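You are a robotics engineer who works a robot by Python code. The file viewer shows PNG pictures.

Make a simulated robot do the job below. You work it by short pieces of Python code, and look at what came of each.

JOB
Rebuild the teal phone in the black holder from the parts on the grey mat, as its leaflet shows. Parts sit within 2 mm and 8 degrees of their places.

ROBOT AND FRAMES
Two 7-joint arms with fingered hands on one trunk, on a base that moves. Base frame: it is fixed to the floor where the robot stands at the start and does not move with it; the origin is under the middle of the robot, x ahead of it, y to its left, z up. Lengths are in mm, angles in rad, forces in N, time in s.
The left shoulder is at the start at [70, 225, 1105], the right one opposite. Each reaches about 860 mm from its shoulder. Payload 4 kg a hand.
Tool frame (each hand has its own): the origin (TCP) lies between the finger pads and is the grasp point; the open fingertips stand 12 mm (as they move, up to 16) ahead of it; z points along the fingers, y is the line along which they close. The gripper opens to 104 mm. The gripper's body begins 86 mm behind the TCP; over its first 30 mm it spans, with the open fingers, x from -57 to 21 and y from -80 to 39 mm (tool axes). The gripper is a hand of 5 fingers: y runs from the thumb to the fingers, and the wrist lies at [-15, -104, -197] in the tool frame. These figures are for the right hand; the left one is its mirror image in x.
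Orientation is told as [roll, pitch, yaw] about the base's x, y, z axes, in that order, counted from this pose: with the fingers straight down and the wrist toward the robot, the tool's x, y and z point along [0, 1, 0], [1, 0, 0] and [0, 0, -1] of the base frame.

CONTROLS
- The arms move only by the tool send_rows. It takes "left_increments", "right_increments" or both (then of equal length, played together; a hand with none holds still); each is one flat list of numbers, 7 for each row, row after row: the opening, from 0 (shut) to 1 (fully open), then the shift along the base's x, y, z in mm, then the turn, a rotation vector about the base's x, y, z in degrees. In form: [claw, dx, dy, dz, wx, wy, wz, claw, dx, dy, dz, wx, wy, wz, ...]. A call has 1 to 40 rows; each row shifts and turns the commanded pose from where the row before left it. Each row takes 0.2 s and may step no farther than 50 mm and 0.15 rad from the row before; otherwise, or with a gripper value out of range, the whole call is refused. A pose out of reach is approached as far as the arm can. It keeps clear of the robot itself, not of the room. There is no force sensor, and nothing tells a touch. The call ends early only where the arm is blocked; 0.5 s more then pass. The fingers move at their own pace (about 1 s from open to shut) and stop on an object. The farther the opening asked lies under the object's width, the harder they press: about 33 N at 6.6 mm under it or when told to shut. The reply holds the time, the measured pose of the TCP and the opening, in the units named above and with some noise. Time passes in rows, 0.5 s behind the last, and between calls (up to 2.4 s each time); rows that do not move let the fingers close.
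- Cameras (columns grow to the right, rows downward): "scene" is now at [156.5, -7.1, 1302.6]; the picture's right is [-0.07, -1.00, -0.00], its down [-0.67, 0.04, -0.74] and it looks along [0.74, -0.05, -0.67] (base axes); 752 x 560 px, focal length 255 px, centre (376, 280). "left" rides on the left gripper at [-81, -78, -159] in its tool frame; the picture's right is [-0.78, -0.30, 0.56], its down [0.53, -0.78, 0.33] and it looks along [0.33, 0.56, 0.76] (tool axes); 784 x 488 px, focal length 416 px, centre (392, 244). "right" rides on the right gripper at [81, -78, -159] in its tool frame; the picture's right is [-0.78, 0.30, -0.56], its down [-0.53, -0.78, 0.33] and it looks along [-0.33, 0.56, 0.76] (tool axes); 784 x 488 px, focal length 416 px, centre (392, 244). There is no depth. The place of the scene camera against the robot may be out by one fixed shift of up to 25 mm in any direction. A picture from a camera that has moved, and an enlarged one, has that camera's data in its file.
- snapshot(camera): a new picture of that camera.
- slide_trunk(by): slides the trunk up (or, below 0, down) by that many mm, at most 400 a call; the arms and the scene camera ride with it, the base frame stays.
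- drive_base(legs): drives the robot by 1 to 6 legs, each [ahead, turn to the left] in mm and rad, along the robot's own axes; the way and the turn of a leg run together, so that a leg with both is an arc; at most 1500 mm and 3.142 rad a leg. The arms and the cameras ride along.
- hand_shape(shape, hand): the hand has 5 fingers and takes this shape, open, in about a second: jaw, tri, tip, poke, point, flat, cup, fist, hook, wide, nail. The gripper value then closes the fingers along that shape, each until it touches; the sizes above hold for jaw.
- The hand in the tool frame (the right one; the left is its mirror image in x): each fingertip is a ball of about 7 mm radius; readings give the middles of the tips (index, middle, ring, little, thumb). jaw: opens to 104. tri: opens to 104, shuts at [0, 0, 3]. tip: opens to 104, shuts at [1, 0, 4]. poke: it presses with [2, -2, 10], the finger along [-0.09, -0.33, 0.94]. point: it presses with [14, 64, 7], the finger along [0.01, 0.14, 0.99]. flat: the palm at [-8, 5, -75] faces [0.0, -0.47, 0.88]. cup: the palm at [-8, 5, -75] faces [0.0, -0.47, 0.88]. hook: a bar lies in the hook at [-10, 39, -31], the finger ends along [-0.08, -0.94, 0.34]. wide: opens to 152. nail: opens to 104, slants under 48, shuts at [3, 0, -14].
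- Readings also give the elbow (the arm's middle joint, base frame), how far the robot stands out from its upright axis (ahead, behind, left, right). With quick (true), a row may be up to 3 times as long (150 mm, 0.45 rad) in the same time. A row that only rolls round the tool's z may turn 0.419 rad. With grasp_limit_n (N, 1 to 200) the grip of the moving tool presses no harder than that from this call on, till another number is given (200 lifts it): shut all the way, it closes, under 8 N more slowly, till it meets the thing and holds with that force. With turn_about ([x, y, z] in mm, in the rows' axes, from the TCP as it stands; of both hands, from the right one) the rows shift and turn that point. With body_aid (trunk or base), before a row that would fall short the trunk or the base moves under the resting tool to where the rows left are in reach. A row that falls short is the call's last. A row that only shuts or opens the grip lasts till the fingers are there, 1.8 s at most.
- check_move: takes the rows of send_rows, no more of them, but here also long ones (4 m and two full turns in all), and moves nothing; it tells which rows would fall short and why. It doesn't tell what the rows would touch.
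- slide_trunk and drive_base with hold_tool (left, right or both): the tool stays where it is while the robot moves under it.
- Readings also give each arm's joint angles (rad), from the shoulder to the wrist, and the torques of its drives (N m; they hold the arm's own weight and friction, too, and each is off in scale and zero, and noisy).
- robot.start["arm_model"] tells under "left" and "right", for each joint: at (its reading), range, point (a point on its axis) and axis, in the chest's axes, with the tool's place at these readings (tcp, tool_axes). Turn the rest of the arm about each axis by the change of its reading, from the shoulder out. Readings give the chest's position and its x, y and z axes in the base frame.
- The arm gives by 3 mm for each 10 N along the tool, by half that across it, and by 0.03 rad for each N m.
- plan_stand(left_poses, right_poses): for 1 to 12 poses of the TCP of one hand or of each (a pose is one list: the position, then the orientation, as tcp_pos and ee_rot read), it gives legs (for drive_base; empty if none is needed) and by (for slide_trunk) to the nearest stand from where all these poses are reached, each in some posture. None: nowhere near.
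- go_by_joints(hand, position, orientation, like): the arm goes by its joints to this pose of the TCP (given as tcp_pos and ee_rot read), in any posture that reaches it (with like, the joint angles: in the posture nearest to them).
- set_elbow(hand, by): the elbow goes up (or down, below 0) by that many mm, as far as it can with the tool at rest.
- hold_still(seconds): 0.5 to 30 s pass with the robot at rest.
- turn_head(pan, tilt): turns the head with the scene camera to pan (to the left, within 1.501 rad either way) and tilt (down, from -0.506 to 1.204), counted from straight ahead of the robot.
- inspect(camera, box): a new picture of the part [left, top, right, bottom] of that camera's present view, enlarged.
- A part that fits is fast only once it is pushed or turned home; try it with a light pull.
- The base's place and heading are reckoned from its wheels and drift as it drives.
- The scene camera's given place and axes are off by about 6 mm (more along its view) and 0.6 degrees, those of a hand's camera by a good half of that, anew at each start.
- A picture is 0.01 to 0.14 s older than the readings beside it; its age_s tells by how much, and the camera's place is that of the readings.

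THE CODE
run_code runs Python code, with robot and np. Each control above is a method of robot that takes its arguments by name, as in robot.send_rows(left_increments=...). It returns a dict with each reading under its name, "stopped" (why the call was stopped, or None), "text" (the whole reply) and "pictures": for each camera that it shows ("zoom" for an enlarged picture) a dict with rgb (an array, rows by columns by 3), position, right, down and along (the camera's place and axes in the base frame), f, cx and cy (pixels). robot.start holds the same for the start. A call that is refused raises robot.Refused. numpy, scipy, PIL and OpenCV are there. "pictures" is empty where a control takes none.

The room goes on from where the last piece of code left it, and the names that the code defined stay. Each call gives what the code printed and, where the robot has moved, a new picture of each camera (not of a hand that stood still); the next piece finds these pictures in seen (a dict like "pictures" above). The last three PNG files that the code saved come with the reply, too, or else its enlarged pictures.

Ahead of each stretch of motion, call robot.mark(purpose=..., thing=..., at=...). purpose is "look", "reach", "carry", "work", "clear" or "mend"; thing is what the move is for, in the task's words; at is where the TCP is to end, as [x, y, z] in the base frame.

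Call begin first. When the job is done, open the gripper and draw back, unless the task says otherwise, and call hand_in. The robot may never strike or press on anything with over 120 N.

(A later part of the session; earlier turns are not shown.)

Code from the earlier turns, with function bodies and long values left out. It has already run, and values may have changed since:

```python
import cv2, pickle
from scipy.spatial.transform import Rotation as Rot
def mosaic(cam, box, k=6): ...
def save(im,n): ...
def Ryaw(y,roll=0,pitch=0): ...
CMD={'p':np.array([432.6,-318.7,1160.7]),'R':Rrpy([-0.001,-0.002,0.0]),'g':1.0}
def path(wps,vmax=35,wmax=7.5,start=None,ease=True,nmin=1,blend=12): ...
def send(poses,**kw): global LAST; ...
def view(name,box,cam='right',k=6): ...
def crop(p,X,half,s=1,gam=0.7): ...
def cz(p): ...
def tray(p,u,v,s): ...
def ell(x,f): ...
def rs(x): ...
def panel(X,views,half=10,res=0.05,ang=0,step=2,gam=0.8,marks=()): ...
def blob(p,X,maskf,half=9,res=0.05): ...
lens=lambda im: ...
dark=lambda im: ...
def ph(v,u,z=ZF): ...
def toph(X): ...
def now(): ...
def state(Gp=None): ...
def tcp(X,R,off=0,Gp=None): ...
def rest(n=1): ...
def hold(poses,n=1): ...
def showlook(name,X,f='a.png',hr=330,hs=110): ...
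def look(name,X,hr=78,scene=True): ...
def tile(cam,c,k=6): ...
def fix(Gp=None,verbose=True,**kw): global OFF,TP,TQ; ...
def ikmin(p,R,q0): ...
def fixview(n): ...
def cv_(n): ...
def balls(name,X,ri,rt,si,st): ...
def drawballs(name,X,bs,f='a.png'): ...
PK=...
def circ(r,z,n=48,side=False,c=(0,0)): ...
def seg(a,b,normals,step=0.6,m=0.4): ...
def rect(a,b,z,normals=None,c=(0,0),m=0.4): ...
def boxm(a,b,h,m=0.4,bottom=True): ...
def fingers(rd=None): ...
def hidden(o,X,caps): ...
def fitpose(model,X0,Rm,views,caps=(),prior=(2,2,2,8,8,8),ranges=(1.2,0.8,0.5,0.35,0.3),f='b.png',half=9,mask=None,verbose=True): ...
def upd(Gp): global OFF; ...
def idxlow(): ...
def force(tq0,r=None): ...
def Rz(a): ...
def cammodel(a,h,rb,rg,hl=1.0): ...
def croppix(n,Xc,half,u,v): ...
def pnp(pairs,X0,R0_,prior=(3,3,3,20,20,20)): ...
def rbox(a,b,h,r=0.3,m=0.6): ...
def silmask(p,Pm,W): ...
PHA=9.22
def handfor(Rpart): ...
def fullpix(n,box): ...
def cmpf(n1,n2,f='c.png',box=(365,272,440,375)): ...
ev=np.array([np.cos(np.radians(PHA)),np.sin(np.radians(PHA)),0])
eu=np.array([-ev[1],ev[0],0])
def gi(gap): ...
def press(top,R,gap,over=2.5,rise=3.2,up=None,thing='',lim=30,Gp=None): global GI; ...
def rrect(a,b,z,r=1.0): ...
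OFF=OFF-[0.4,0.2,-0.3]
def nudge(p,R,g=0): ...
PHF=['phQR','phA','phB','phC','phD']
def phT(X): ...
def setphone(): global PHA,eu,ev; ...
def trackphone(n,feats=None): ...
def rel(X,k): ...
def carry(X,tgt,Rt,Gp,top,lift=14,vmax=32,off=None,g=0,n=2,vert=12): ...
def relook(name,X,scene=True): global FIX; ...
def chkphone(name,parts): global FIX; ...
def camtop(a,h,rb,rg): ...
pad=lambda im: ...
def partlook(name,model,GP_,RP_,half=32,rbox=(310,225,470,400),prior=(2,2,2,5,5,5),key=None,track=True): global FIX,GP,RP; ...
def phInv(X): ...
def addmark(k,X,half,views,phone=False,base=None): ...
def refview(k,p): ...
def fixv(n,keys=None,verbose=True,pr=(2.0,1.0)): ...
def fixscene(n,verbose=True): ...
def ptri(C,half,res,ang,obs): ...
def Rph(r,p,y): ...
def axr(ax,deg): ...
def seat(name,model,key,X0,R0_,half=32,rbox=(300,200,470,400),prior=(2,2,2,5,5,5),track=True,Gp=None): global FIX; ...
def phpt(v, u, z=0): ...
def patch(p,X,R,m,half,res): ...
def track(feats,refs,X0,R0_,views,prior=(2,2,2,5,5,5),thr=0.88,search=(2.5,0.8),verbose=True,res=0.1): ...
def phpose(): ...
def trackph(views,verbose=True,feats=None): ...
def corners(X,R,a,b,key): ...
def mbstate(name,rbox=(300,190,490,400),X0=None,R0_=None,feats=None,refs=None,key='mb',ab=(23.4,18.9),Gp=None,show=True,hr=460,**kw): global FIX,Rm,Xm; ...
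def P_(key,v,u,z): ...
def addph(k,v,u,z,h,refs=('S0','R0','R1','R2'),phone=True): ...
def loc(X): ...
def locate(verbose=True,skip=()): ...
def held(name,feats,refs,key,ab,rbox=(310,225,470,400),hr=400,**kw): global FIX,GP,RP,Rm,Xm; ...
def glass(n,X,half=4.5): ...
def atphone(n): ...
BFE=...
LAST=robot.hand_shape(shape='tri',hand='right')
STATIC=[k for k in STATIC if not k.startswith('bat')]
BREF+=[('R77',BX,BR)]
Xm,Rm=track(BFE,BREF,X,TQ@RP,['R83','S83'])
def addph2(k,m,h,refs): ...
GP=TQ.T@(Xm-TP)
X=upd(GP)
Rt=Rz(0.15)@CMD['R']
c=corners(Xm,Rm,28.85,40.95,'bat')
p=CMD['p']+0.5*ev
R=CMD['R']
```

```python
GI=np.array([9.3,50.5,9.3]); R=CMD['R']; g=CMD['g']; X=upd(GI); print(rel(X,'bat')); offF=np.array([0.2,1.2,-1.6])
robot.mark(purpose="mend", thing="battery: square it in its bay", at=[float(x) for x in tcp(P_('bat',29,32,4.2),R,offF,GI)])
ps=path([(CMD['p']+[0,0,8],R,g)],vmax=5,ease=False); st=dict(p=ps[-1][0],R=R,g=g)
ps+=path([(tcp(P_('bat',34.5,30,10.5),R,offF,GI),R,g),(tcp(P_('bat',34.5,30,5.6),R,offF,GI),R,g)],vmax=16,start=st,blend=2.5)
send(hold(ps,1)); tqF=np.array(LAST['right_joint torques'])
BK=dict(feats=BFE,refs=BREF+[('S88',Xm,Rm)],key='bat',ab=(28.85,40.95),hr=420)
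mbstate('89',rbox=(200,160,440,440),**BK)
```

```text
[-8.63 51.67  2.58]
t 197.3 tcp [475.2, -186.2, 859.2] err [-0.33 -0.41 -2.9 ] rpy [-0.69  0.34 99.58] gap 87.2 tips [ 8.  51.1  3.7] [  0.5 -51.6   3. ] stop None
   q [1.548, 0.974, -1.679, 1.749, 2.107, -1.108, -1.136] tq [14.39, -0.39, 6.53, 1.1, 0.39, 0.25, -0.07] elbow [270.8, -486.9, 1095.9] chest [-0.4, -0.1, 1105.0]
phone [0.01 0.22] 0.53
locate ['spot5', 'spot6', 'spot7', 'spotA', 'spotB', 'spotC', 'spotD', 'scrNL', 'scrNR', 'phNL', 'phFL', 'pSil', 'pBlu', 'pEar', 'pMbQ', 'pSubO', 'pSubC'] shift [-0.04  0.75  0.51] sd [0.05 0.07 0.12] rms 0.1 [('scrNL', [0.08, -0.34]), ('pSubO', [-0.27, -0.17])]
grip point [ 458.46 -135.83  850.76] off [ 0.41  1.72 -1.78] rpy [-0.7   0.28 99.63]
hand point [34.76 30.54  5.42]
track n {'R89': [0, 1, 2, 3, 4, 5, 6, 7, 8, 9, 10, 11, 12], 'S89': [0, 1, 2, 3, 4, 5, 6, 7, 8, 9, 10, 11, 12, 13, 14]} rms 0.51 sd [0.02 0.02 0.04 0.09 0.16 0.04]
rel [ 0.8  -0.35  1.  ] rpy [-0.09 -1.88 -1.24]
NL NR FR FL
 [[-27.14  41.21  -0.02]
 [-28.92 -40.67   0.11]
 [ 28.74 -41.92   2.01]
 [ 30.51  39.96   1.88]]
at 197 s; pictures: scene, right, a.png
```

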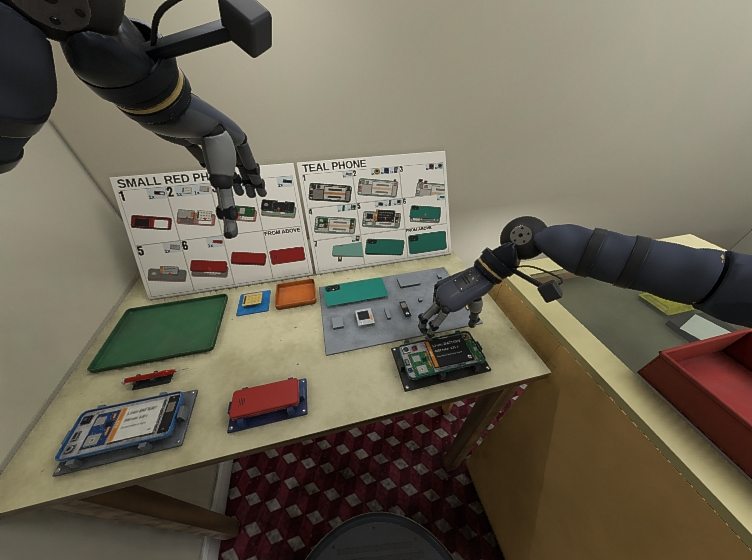

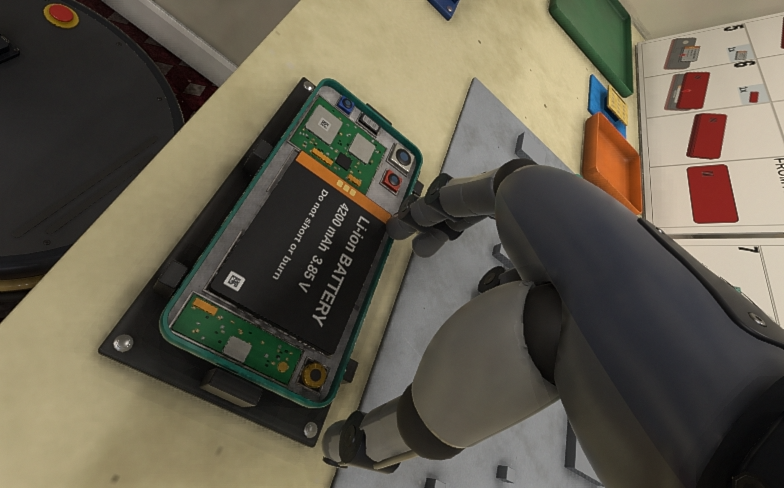

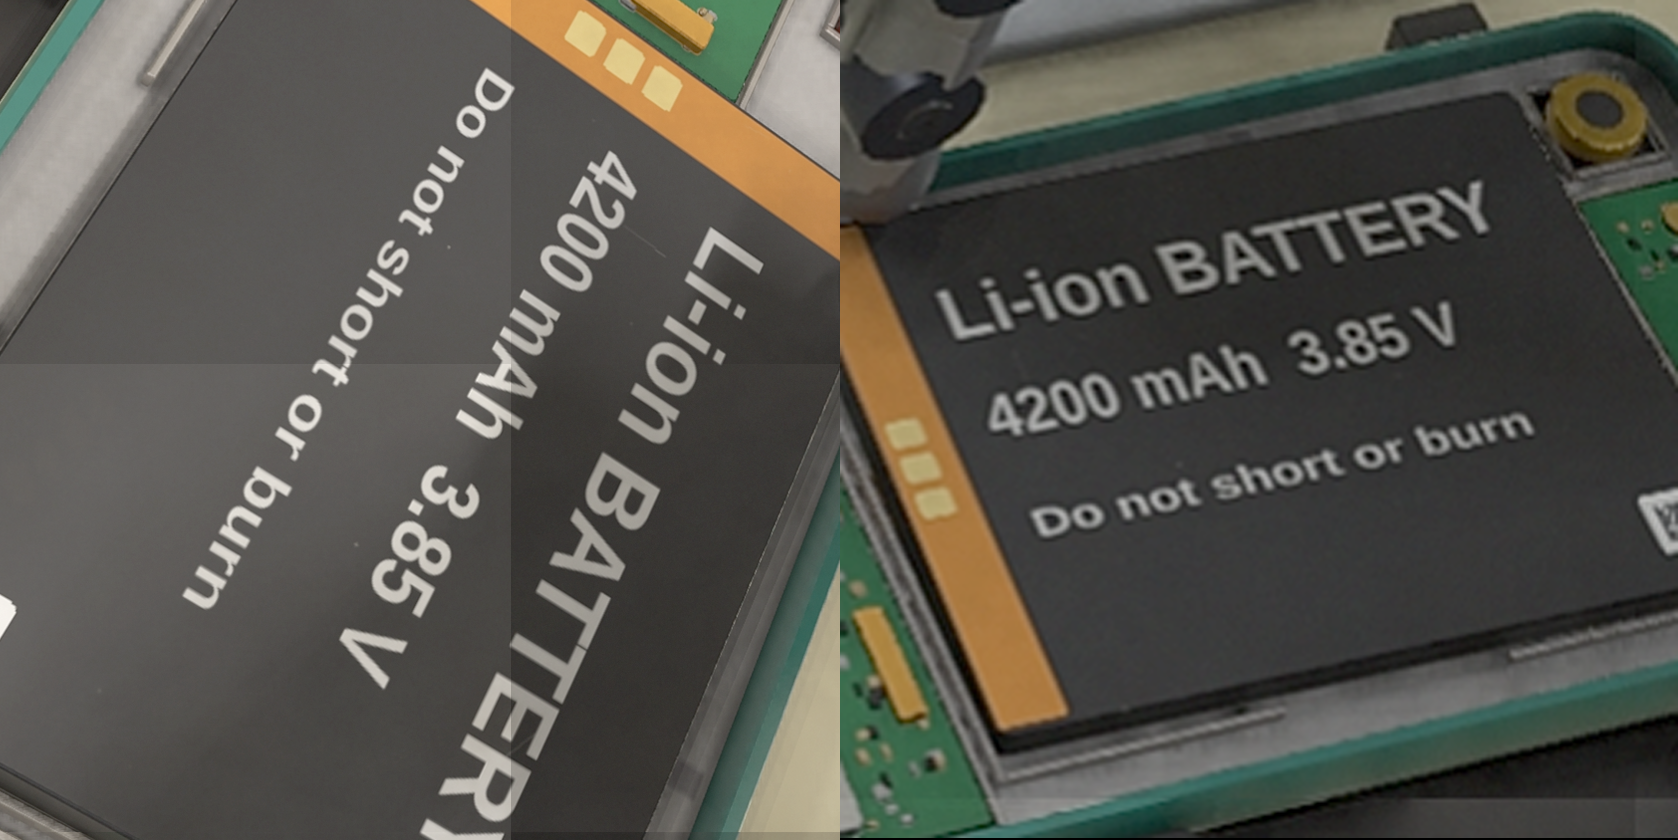

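```python
p=CMD['p']
send([(p-a*ev+b*eu+[0,0,-z],R,g) for a,b,z in((1.0,0.2,0.5),(2.1,0.6,0.9),(3.2,1.0,1.2),(4.3,1.4,1.3))])
mbstate('90',rbox=(200,160,440,440),**BK); print(force(tqF))
```

```text
t 198.4 tcp [471.7, -185.1, 859.2] err [ 0.64  0.04 -1.6 ] rpy [-0.69  0.34 99.58] gap 87.2 tips [ 8.  51.1  3.7] [  0.5 -51.6   3. ] stop None
   q [1.546, 0.984, -1.679, 1.766, 2.101, -1.103, -1.129] tq [14.72, 0.29, 6.63, 1.27, 0.39, 0.22, -0.07] elbow [267.7, -491.0, 1097.1] chest [-0.3, -0.1, 1105.0]
phone [0.01 0.23] 0.52
locate ['spot5', 'spot6', 'spot7', 'spotA', 'spotB', 'spotC', 'spotD', 'scrNL', 'scrNR', 'phNL', 'phFL', 'pSil', 'pBlu', 'pEar', 'pMbQ', 'pSubO', 'pSubC'] shift [0.21 0.8  0.19] sd [0.05 0.08 0.12] rms 0.1 [('scrNL', [0.09, -0.31])]
grip point [ 454.36 -136.12  849.86] off [ 0.78  0.78 -1.38] rpy [-0.68  0.28 99.58]
hand point [30.66 30.95  4.52]
track n {'R90': [0, 1, 2, 3, 4, 5, 6, 7, 8, 9, 10, 11, 12], 'S90': [0, 1, 2, 3, 4, 5, 6, 7, 8, 9, 10, 11, 12, 13]} rms 0.5 sd [0.02 0.02 0.04 0.09 0.16 0.04]
rel [-0.33 -0.1   0.05] rpy [-0.03 -0.05  0.16]
NL NR FR FL
 [[-29.29  40.77   0.  ]
 [-29.07 -41.13   0.05]
 [ 28.63 -40.97   0.1 ]
 [ 28.41  40.93   0.06]]
[ 0.08  0.58 -0.7 ]
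at 198 s; pictures: scene, right, a.png
```

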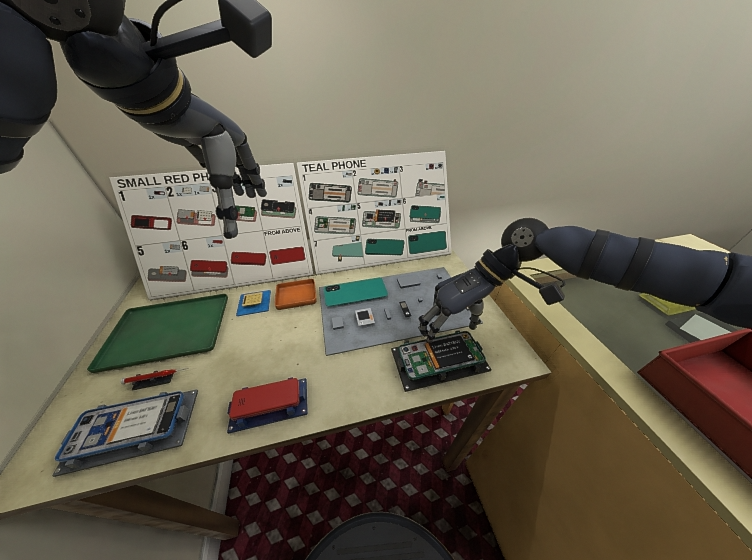

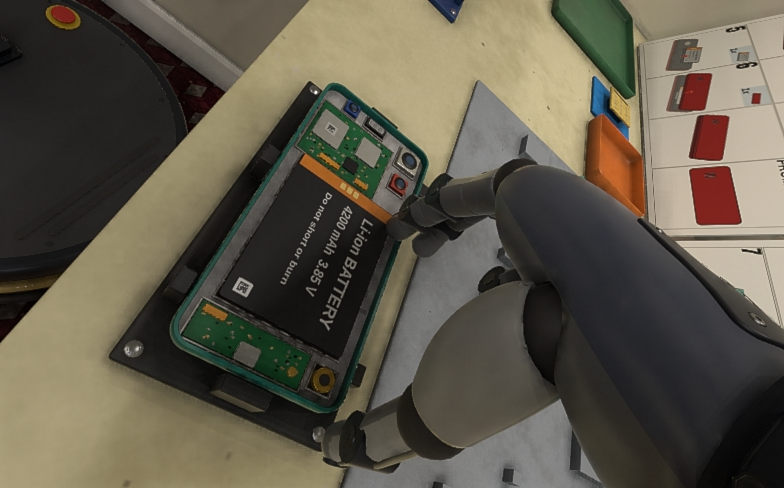

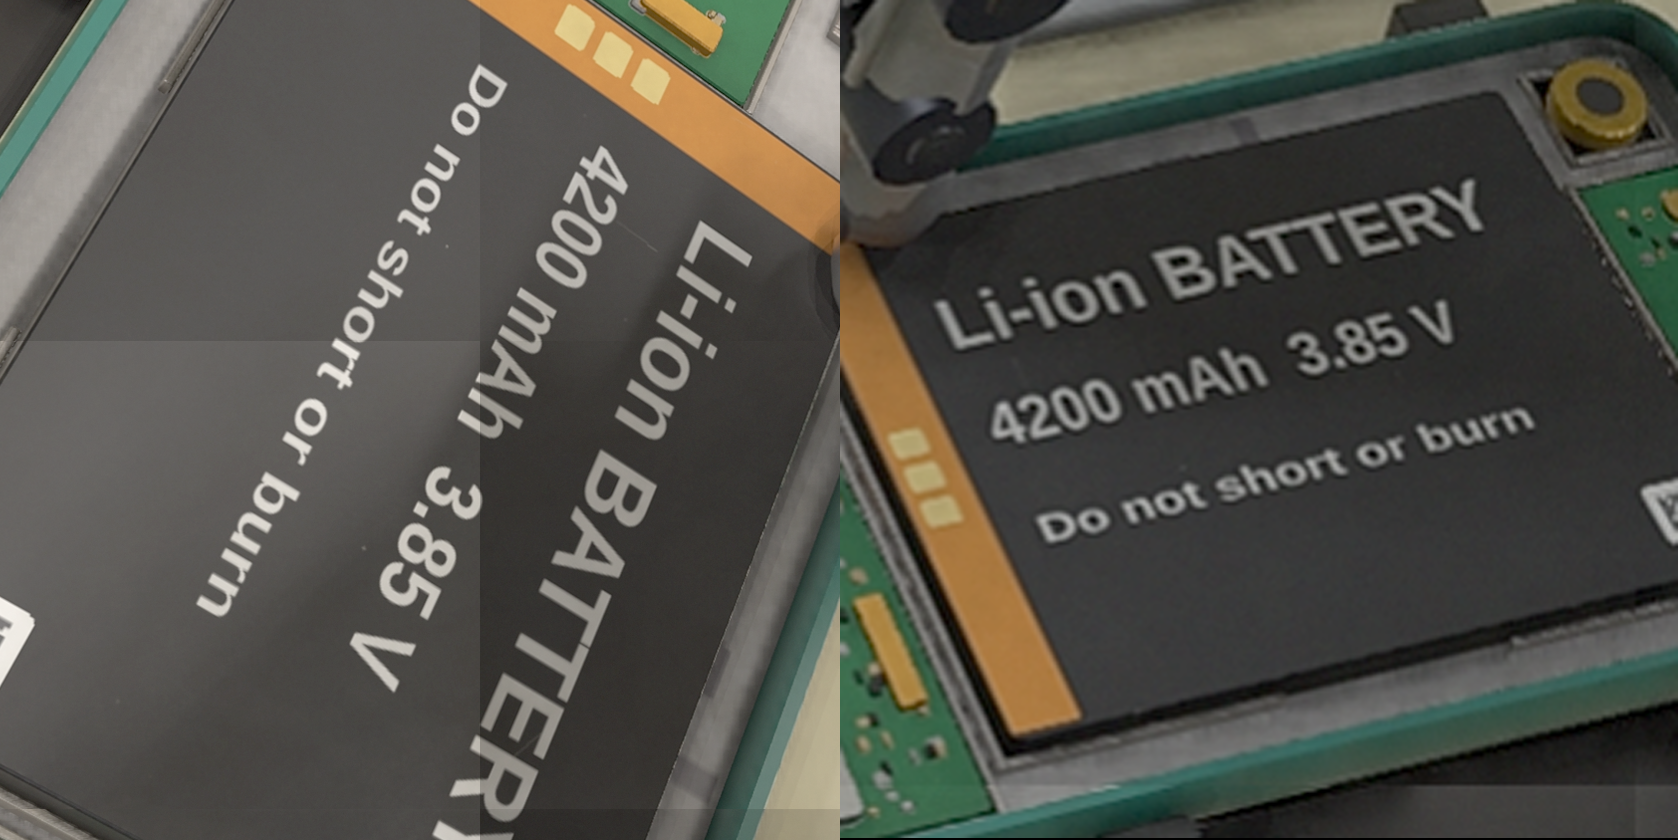

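```python
G3=np.array([0.5,-0.4,9.7]); R=CMD['R']; upd(G3); offF=np.array([0.7,0.9,-1.5]); g1=46/104
robot.mark(purpose="work", thing="press home: battery", at=[float(x) for x in tcp(P_('bat',0,0,2.0),R,offF,G3)])
ps=path([(CMD['p']+[0,0,6],R,g)],vmax=4,ease=False); st=dict(p=ps[-1][0],R=R,g=g)
ps+=path([(tcp(P_('bat',0,0,10.5),R,offF,G3),R,g1),(tcp(P_('bat',0,0,7.2),R,offF,G3),R,g1)],vmax=14,start=st,blend=2)
ps+=[(tcp(P_('bat',0,0,z),R,offF,G3),R,g1) for z in(5.4,3.6,1.9)]
send(ps,grasp_limit_n=30); GI=G3
mbstate('91',rbox=(250,190,460,440),**BK); print(force(tqF)); print(np.array(LAST['right_fingertips']))
```

```text
t 200.9 tcp [429.9, -172.5, 859.5] err [ 0.95 -0.26  1.05] rpy [-0.8   0.17 99.52] gap 44.1 tips [ 7.5 28.9  3.2] [  0.  -30.    3.9] stop None
   q [1.536, 1.045, -1.686, 1.939, 2.037, -1.037, -1.026] tq [11.25, -0.04, 4.5, 1.25, -0.07, -0.03, -0.18] elbow [254.0, -499.8, 1096.5] chest [-0.9, 0.1, 1107.3]
phone [-0.09  0.34] 0.5
locate ['spot7', 'spotA', 'spotB', 'spotC', 'spotD', 'scrNL', 'scrNR', 'phNL', 'pBlu', 'pEar', 'pMbQ', 'pSubO', 'pSubC'] shift [-1.21  0.63  0.25] sd [0.07 0.08 0.16] rms 0.16 [('scrNR', [-0.06, 0.37]), ('pEar', [0.48, 0.37])]
grip point [ 429.78 -171.37  849.15] off [1.11 1.34 0.41] rpy [-0.71  0.12 99.56]
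hand point [0.56 0.24 3.81]
track n {'R91': [1, 2, 3, 4, 5, 7, 8, 9, 11, 12, 13, 14], 'S91': [1, 4, 5, 6, 8, 9, 11, 12, 13]} rms 0.32 sd [0.03 0.03 0.05 0.1  0.14 0.05]
rel [-0.13  0.21  0.02] rpy [-0.15  0.11  0.12]
NL NR FR FL
 [[-29.06  41.1   -0.04]
 [-28.89 -40.8    0.18]
 [ 28.81 -40.68   0.07]
 [ 28.64  41.22  -0.15]]
[ 0.22 -0.41  6.55]
[[  7.5  28.9   3.2]
 [ -9.1  30.1   3.4]
 [-26.   -7.  -55.7]
 [-35.8  -7.3 -62.5]
 [  0.  -30.    3.9]]
at 201 s; pictures: scene, right, a.png
```

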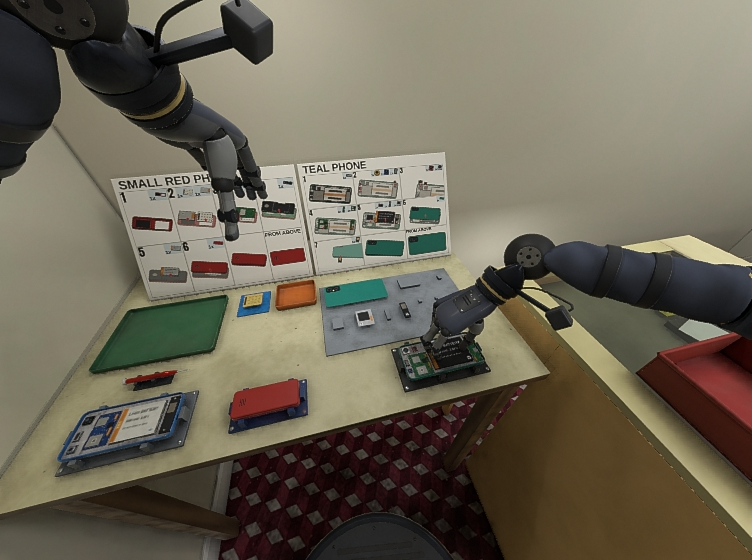

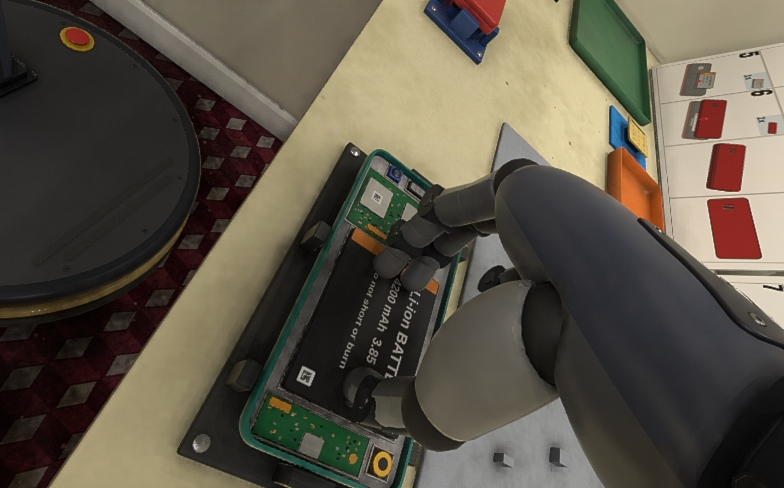

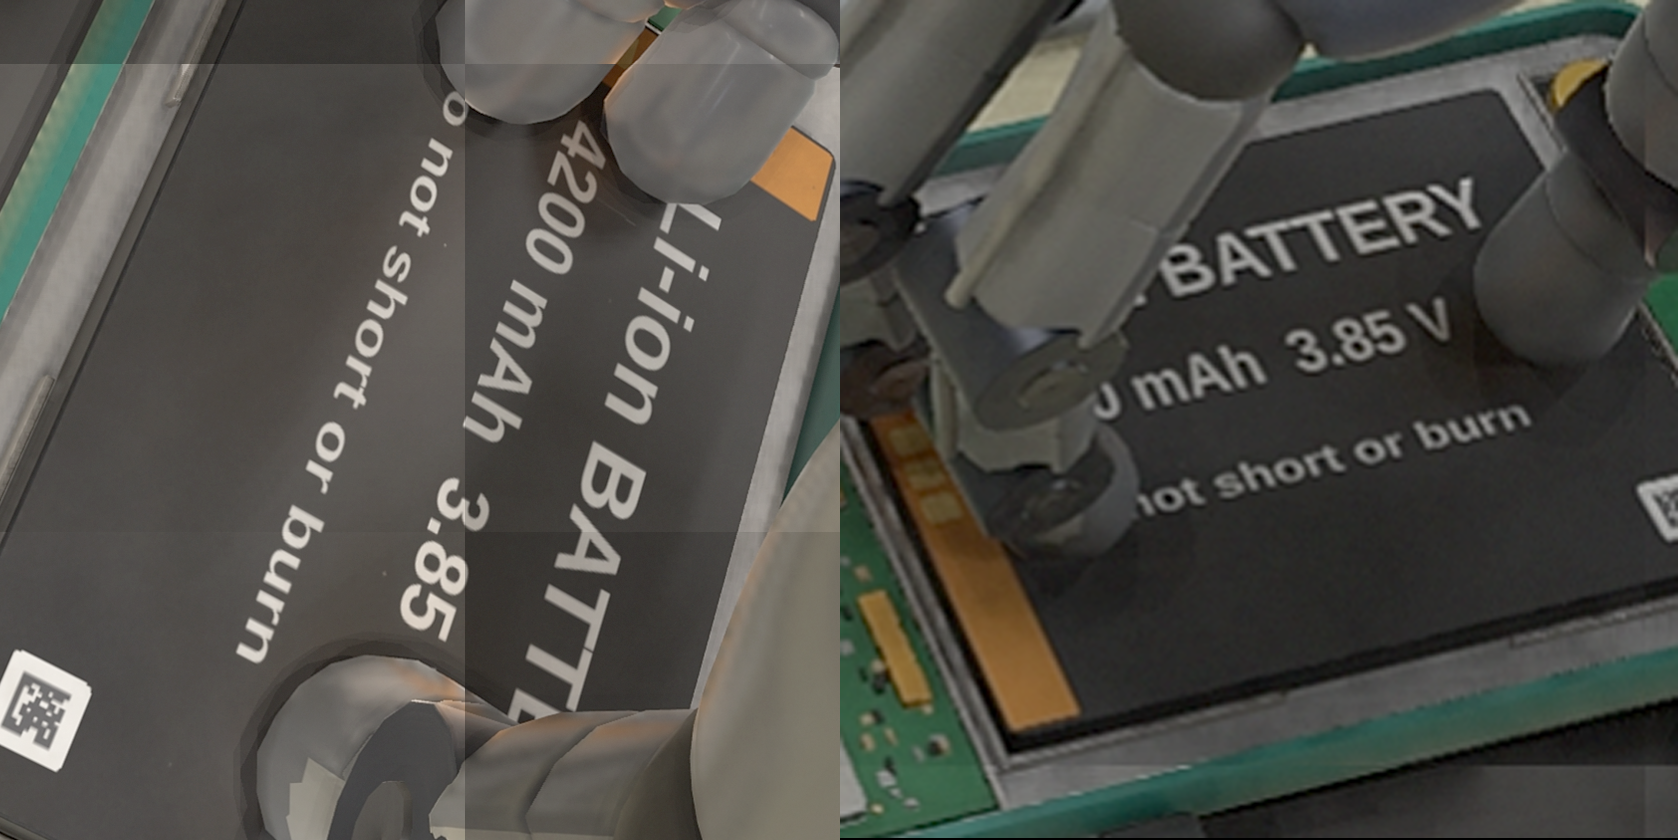

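```python
p=CMD['p']; g=CMD['g']
send([(p+[0,0,-1.2],R,g),(p+[0,0,-2.4],R,g)])
mbstate('92',rbox=(250,190,460,440),show=False,**BK); print(force(tqF))
save(np.hstack([panel(PK['bat']+[0,0,1.5]+d,[n],half=7,res=0.04,ang=PHA,gam=0.55) for n,d in[('S92',-29*ev+41*eu),('R92',-29*ev+41*eu),('S92',-29*ev-41*eu),('R92',-29*ev-41*eu)]]),'a.png')
```

```text
t 201.8 tcp [430.1, -172.7, 859.6] err [ 1.15 -0.46  3.55] rpy [-0.92  0.06 99.35] gap 48.2 tips [ 7.8 31.2  3.8] [ -0.3 -32.6   3.4] stop None
   q [1.532, 1.047, -1.684, 1.937, 2.037, -1.035, -1.028] tq [8.87, -0.77, 2.49, 1.9, -0.23, -0.07, -0.29] elbow [250.8, -501.2, 1096.4] chest [-1.2, 0.0, 1107.3]
phone [-0.11  0.39] 0.47
locate ['spot7', 'spotA', 'spotB', 'spotC', 'spotD', 'scrNL', 'scrNR', 'phNL', 'pBlu', 'pEar', 'pMbQ', 'pSubO', 'pSubC'] shift [-0.1   1.15  0.74] sd [0.07 0.09 0.17] rms 0.16 [('scrNR', [-0.08, 0.31]), ('phNL', [0.17, 0.27]), ('pEar', [0.44, 0.36])]
grip point [ 430.05 -171.58  849.18] off [1.38 1.13 2.84] rpy [-0.81 -0.02 99.48]
hand point [ 0.8  -0.07  3.84]
track n {'R92': [1, 3, 4, 5, 7, 8, 9, 11, 12, 13, 14], 'S92': [1, 4, 5, 6, 8, 9, 11, 12, 13]} rms 0.28 sd [0.03 0.03 0.05 0.1  0.14 0.05]
rel [-0.24  0.3  -0.  ] rpy [-0.15  0.1   0.01]
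NL NR FR FL
 [[-29.1   41.24  -0.06]
 [-29.09 -40.65   0.15]
 [ 28.61 -40.65   0.05]
 [ 28.6   41.25  -0.16]]
[ 0.67 -2.86 12.99]
at 202 s; pictures: scene, right, a.png
```

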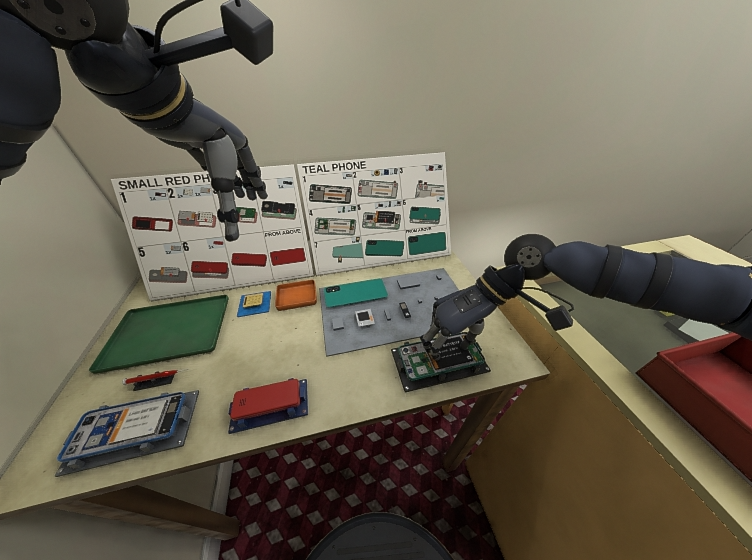

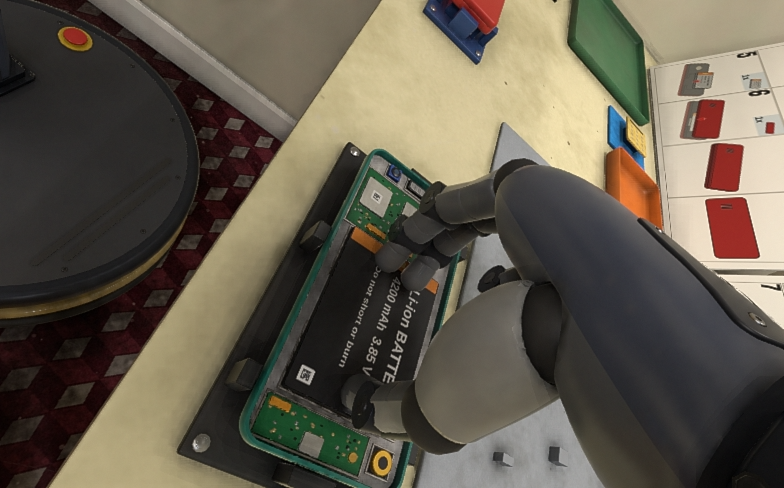

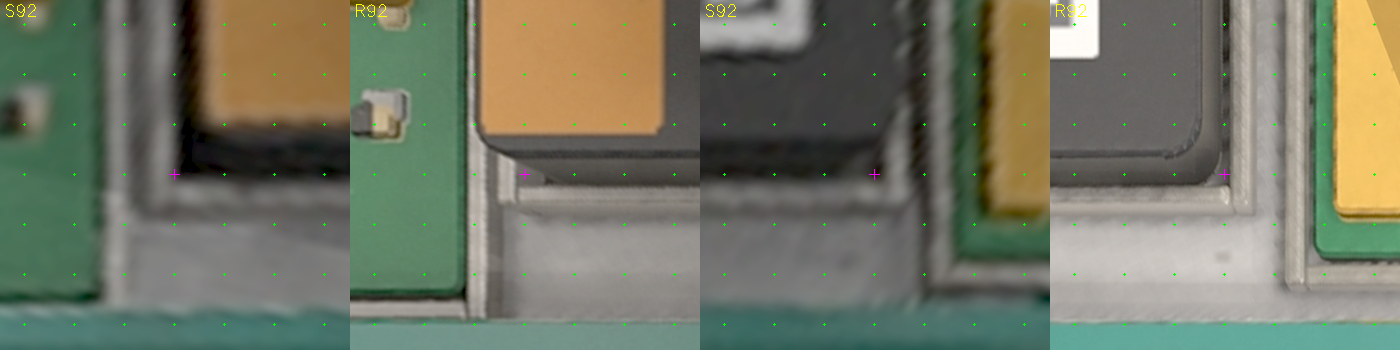

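```python
save(np.vstack([np.hstack([panel(np.array([561,-104.5,837.7]),[n],half=(29,12),res=0.08,ang=9.2,step=2,marks=[(24.3,7.4)]) for n in['S0','L0','R0','R1','R77']]+[np.zeros((725,300,3),np.uint8)]),
 np.hstack([panel(np.array([546,-6,836.6]),[n],half=(29,24),res=0.08,ang=9.2,step=2,marks=[(23.4,18.9)]) for n in['S0','L0','R77']])]),'a.png')
m=mosaic('left',[395,0,575,150]); save(cv2.resize(m['rgb'],None,fx=1.5,fy=1.5,interpolation=cv2.INTER_CUBIC),'b.png')
```

```text
at 202 s; pictures: a.png, b.png
```

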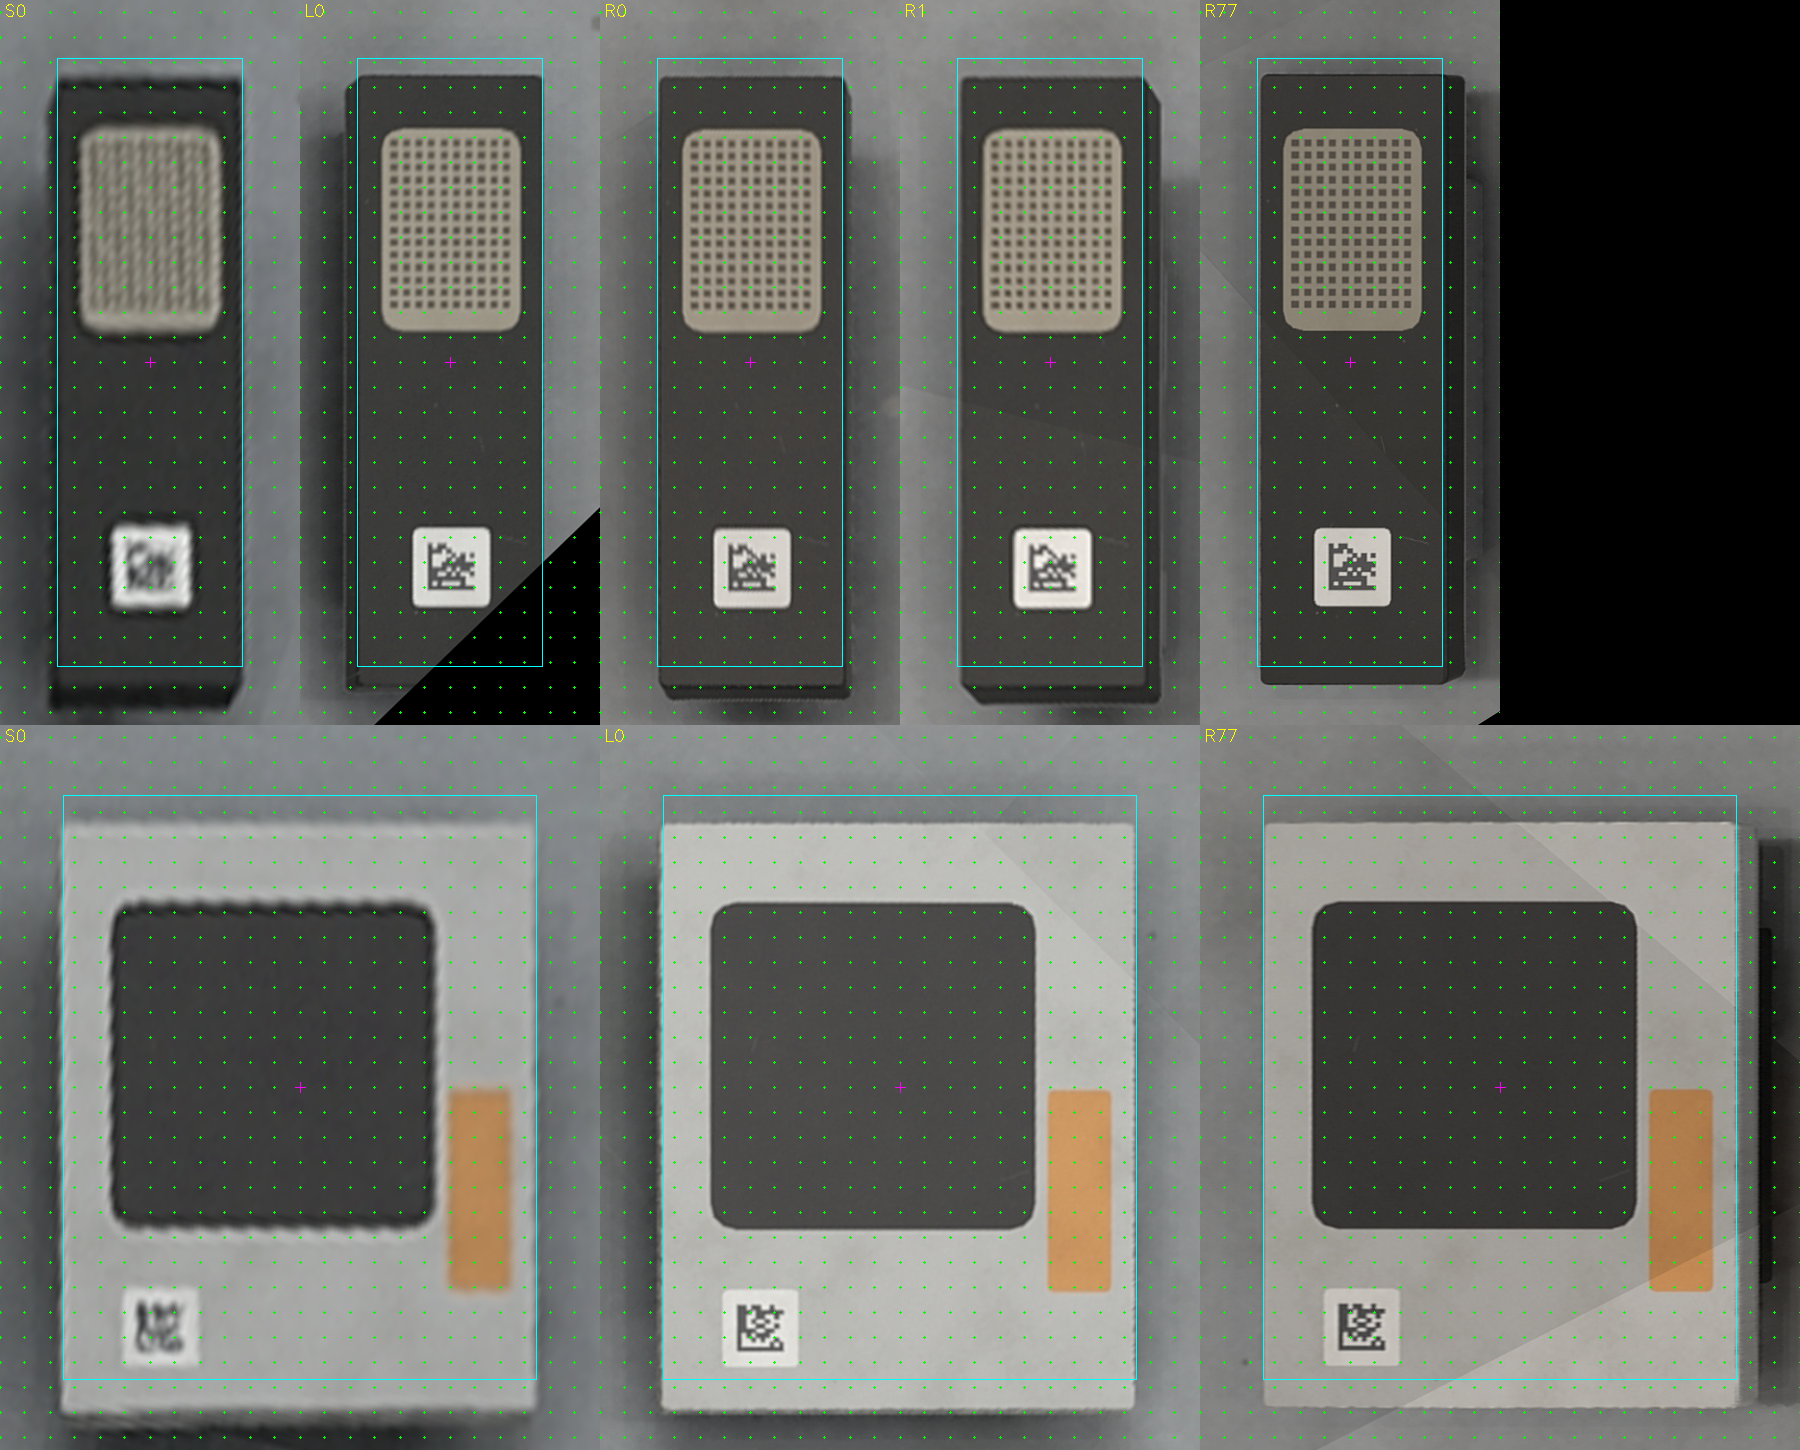

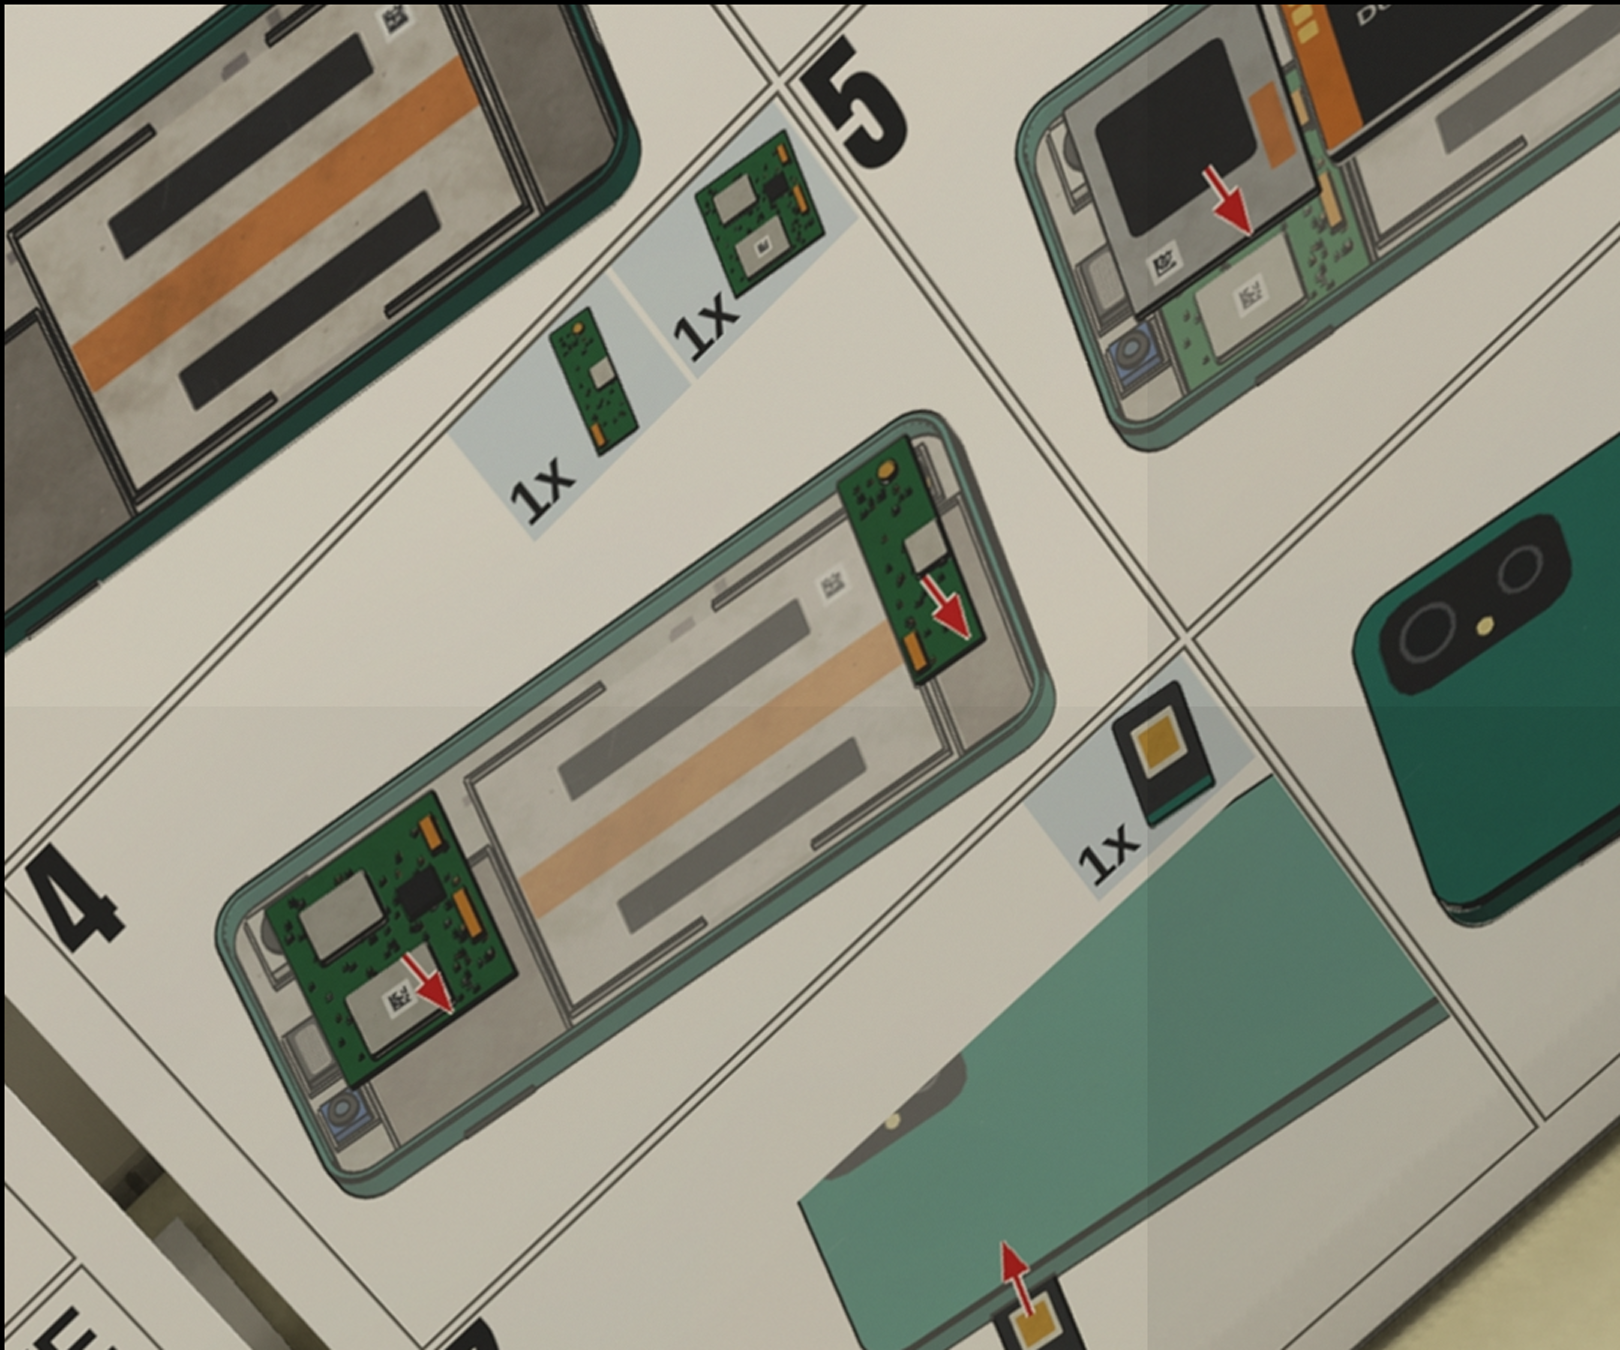

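```python
SPR=Rz(9.2); SPX=np.array([561,-104.5,835.0])+SPR@[-1.4,-0.15,0]
SPFE=[((v,u,2.7),h) for v,u,h in[(-15,0,3.6),(19.5,4.6,1.9),(19.5,-4.6,1.9),(4.6,4.6,1.9),(4.6,-4.6,1.9),(-17,2,2.0),(-13,-2,2.0),(-17,-2,2.0),(-13,2,2.0),(12,0,6.3)]]
SPREF=[(n,SPX,SPR) for n in['S0','R0','L0','R1','R77']]
SHR=Rz(9.2); SHX=np.array([546,-6,835.0])+SHR@[-2.3,0,0]
SHFE=[((v,u,1.6),h) for v,u,h in[(-17,11.1,3.4),(16.3,14.3,2.6),(16.3,-10,2.6),(-8.2,14.3,2.6),(-8.2,-10,2.4),(1.6,-14.4,3.2),(-13.6,-14.4,3.2),(-18.5,12.6,2),(-15.5,9.6,2)]]
SHREF=[(n,SHX,SHR) for n in['S0','L0','R1','R77']]
GS=np.array([3.9,-1.5,-9.5]); R=CMD['R']; g=CMD['g']; Rb=Ryaw(99.2); offF=np.array([0.5,0.3,-1.3])
robot.mark(purpose="reach", thing="speaker", at=[float(x) for x in tcp(SPX,Rb,offF,GS)])
ps=path([(CMD['p']+[0,0,12],R,g)],vmax=7,ease=False); st=dict(p=ps[-1][0],R=R,g=g)
pH=tcp(SPX,Rb,offF,GS); pH[2]=860
ps+=path([(CMD['p']+[10,5,24],R,0.5),(pH+[-18,-9,14],Rb,0.95),(pH,Rb,1.0)],vmax=32,start=st,blend=9); send(ps)
LAST=robot.hand_shape(shape='nail',hand='right'); CMD['g']=1.0; g1=17/104
ps=[(pH+[0,0,-dz],Rb,gg) for dz,gg in((0.7,0.75),(2.5,0.5),(5.5,0.28),(9,g1))]; st=dict(p=ps[-1][0],R=Rb,g=g1)
ps+=path([(tcp(SPX+[0,0,6.5],Rb,offF,GS),Rb,g1)],vmax=7,start=st)
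send(hold(ps,1)); print(np.array(LAST['right_fingertips'])); FIX=STATIC+PHF; X=fix(GS); print(X-SPX)
view('R93',[310,225,470,420]); fixview('R93'); view('S93',[345,270,470,360],'scene'); fixscene('S93')
X_,R_=track(SPFE,SPREF,SPX,SPR,['R93','S93']); print(X_-SPX,Rot.from_matrix(SPR.T@R_).as_euler('xyz',degrees=True)); showlook('93',SPX,hr=420,hs=130)
```

```text
t 204.0 tcp [562.6, -102.6, 859.3] err [-0.15  0.47 -0.7 ] rpy [ 0.    0.06 98.95] gap 97.7 tips [ 8.3 55.3  3.9] [  0.1 -59.4   1.4] stop None
   q [1.529, 0.606, -1.649, 1.34, 2.147, -1.145, -1.154] tq [18.79, 0.06, 6.7, 1.26, 0.42, 0.22, -0.11] elbow [350.7, -395.5, 1087.4] chest [-0.0, 0.6, 1104.0]
t 208.0 tcp [562.7, -103.1, 832.1] err [-0.05 -0.03 -1.2 ] rpy [-0.06  0.06 98.95] gap 17.8 tips [  2.6  15.8 -13.8] [  2.8 -16.5 -14.8] stop None
   q [1.478, 0.6, -1.649, 1.326, 2.124, -1.114, -1.18] tq [18.84, -0.15, 6.77, 1.43, 0.48, 0.11, -0.1] elbow [352.4, -397.1, 1073.7] chest [-0.0, 0.6, 1104.0]
[[  2.6  15.8 -13.8]
 [ -9.1  -3.  -46.4]
 [-24.7  -7.5 -55.1]
 [-36.7  -7.8 -60.9]
 [  2.8 -16.5 -14.8]]
locate ['spot5', 'spot6', 'spot7', 'shQR', 'shO', 'spQR', 'spotB', 'spotC', 'spotD', 'phFL', 'pSil', 'pRed', 'pEar'] shift [ 0.56  1.47 -0.35] sd [0.04 0.05 0.1 ] rms 0.1 [('phFL', [-0.26, -0.36])]
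grip point [ 559.66 -104.37  841.28] off [ 0.51  0.8  -1.52] rpy [-0.11 -0.05 99.06]
[0.01 0.5  6.28]
S93 marks ['spot6', 'shQR', 'shO', 'spQR', 'phFL', 'pSil', 'pRed'] x [ 0.35  0.25  0.44 -0.17  0.18 -0.06] rms 1.44
track n {'R93': [0, 1, 2, 3, 5, 6, 7, 8], 'S93': [0, 1, 2, 3, 4, 5, 6, 7, 8, 9]} rms 0.67 sd [0.04 0.05 0.07 0.71 0.22 0.1 ]
[ 0.05  0.06 -0.12] [0.15 0.08 0.04]
at 208 s; pictures: scene, right, a.png
```

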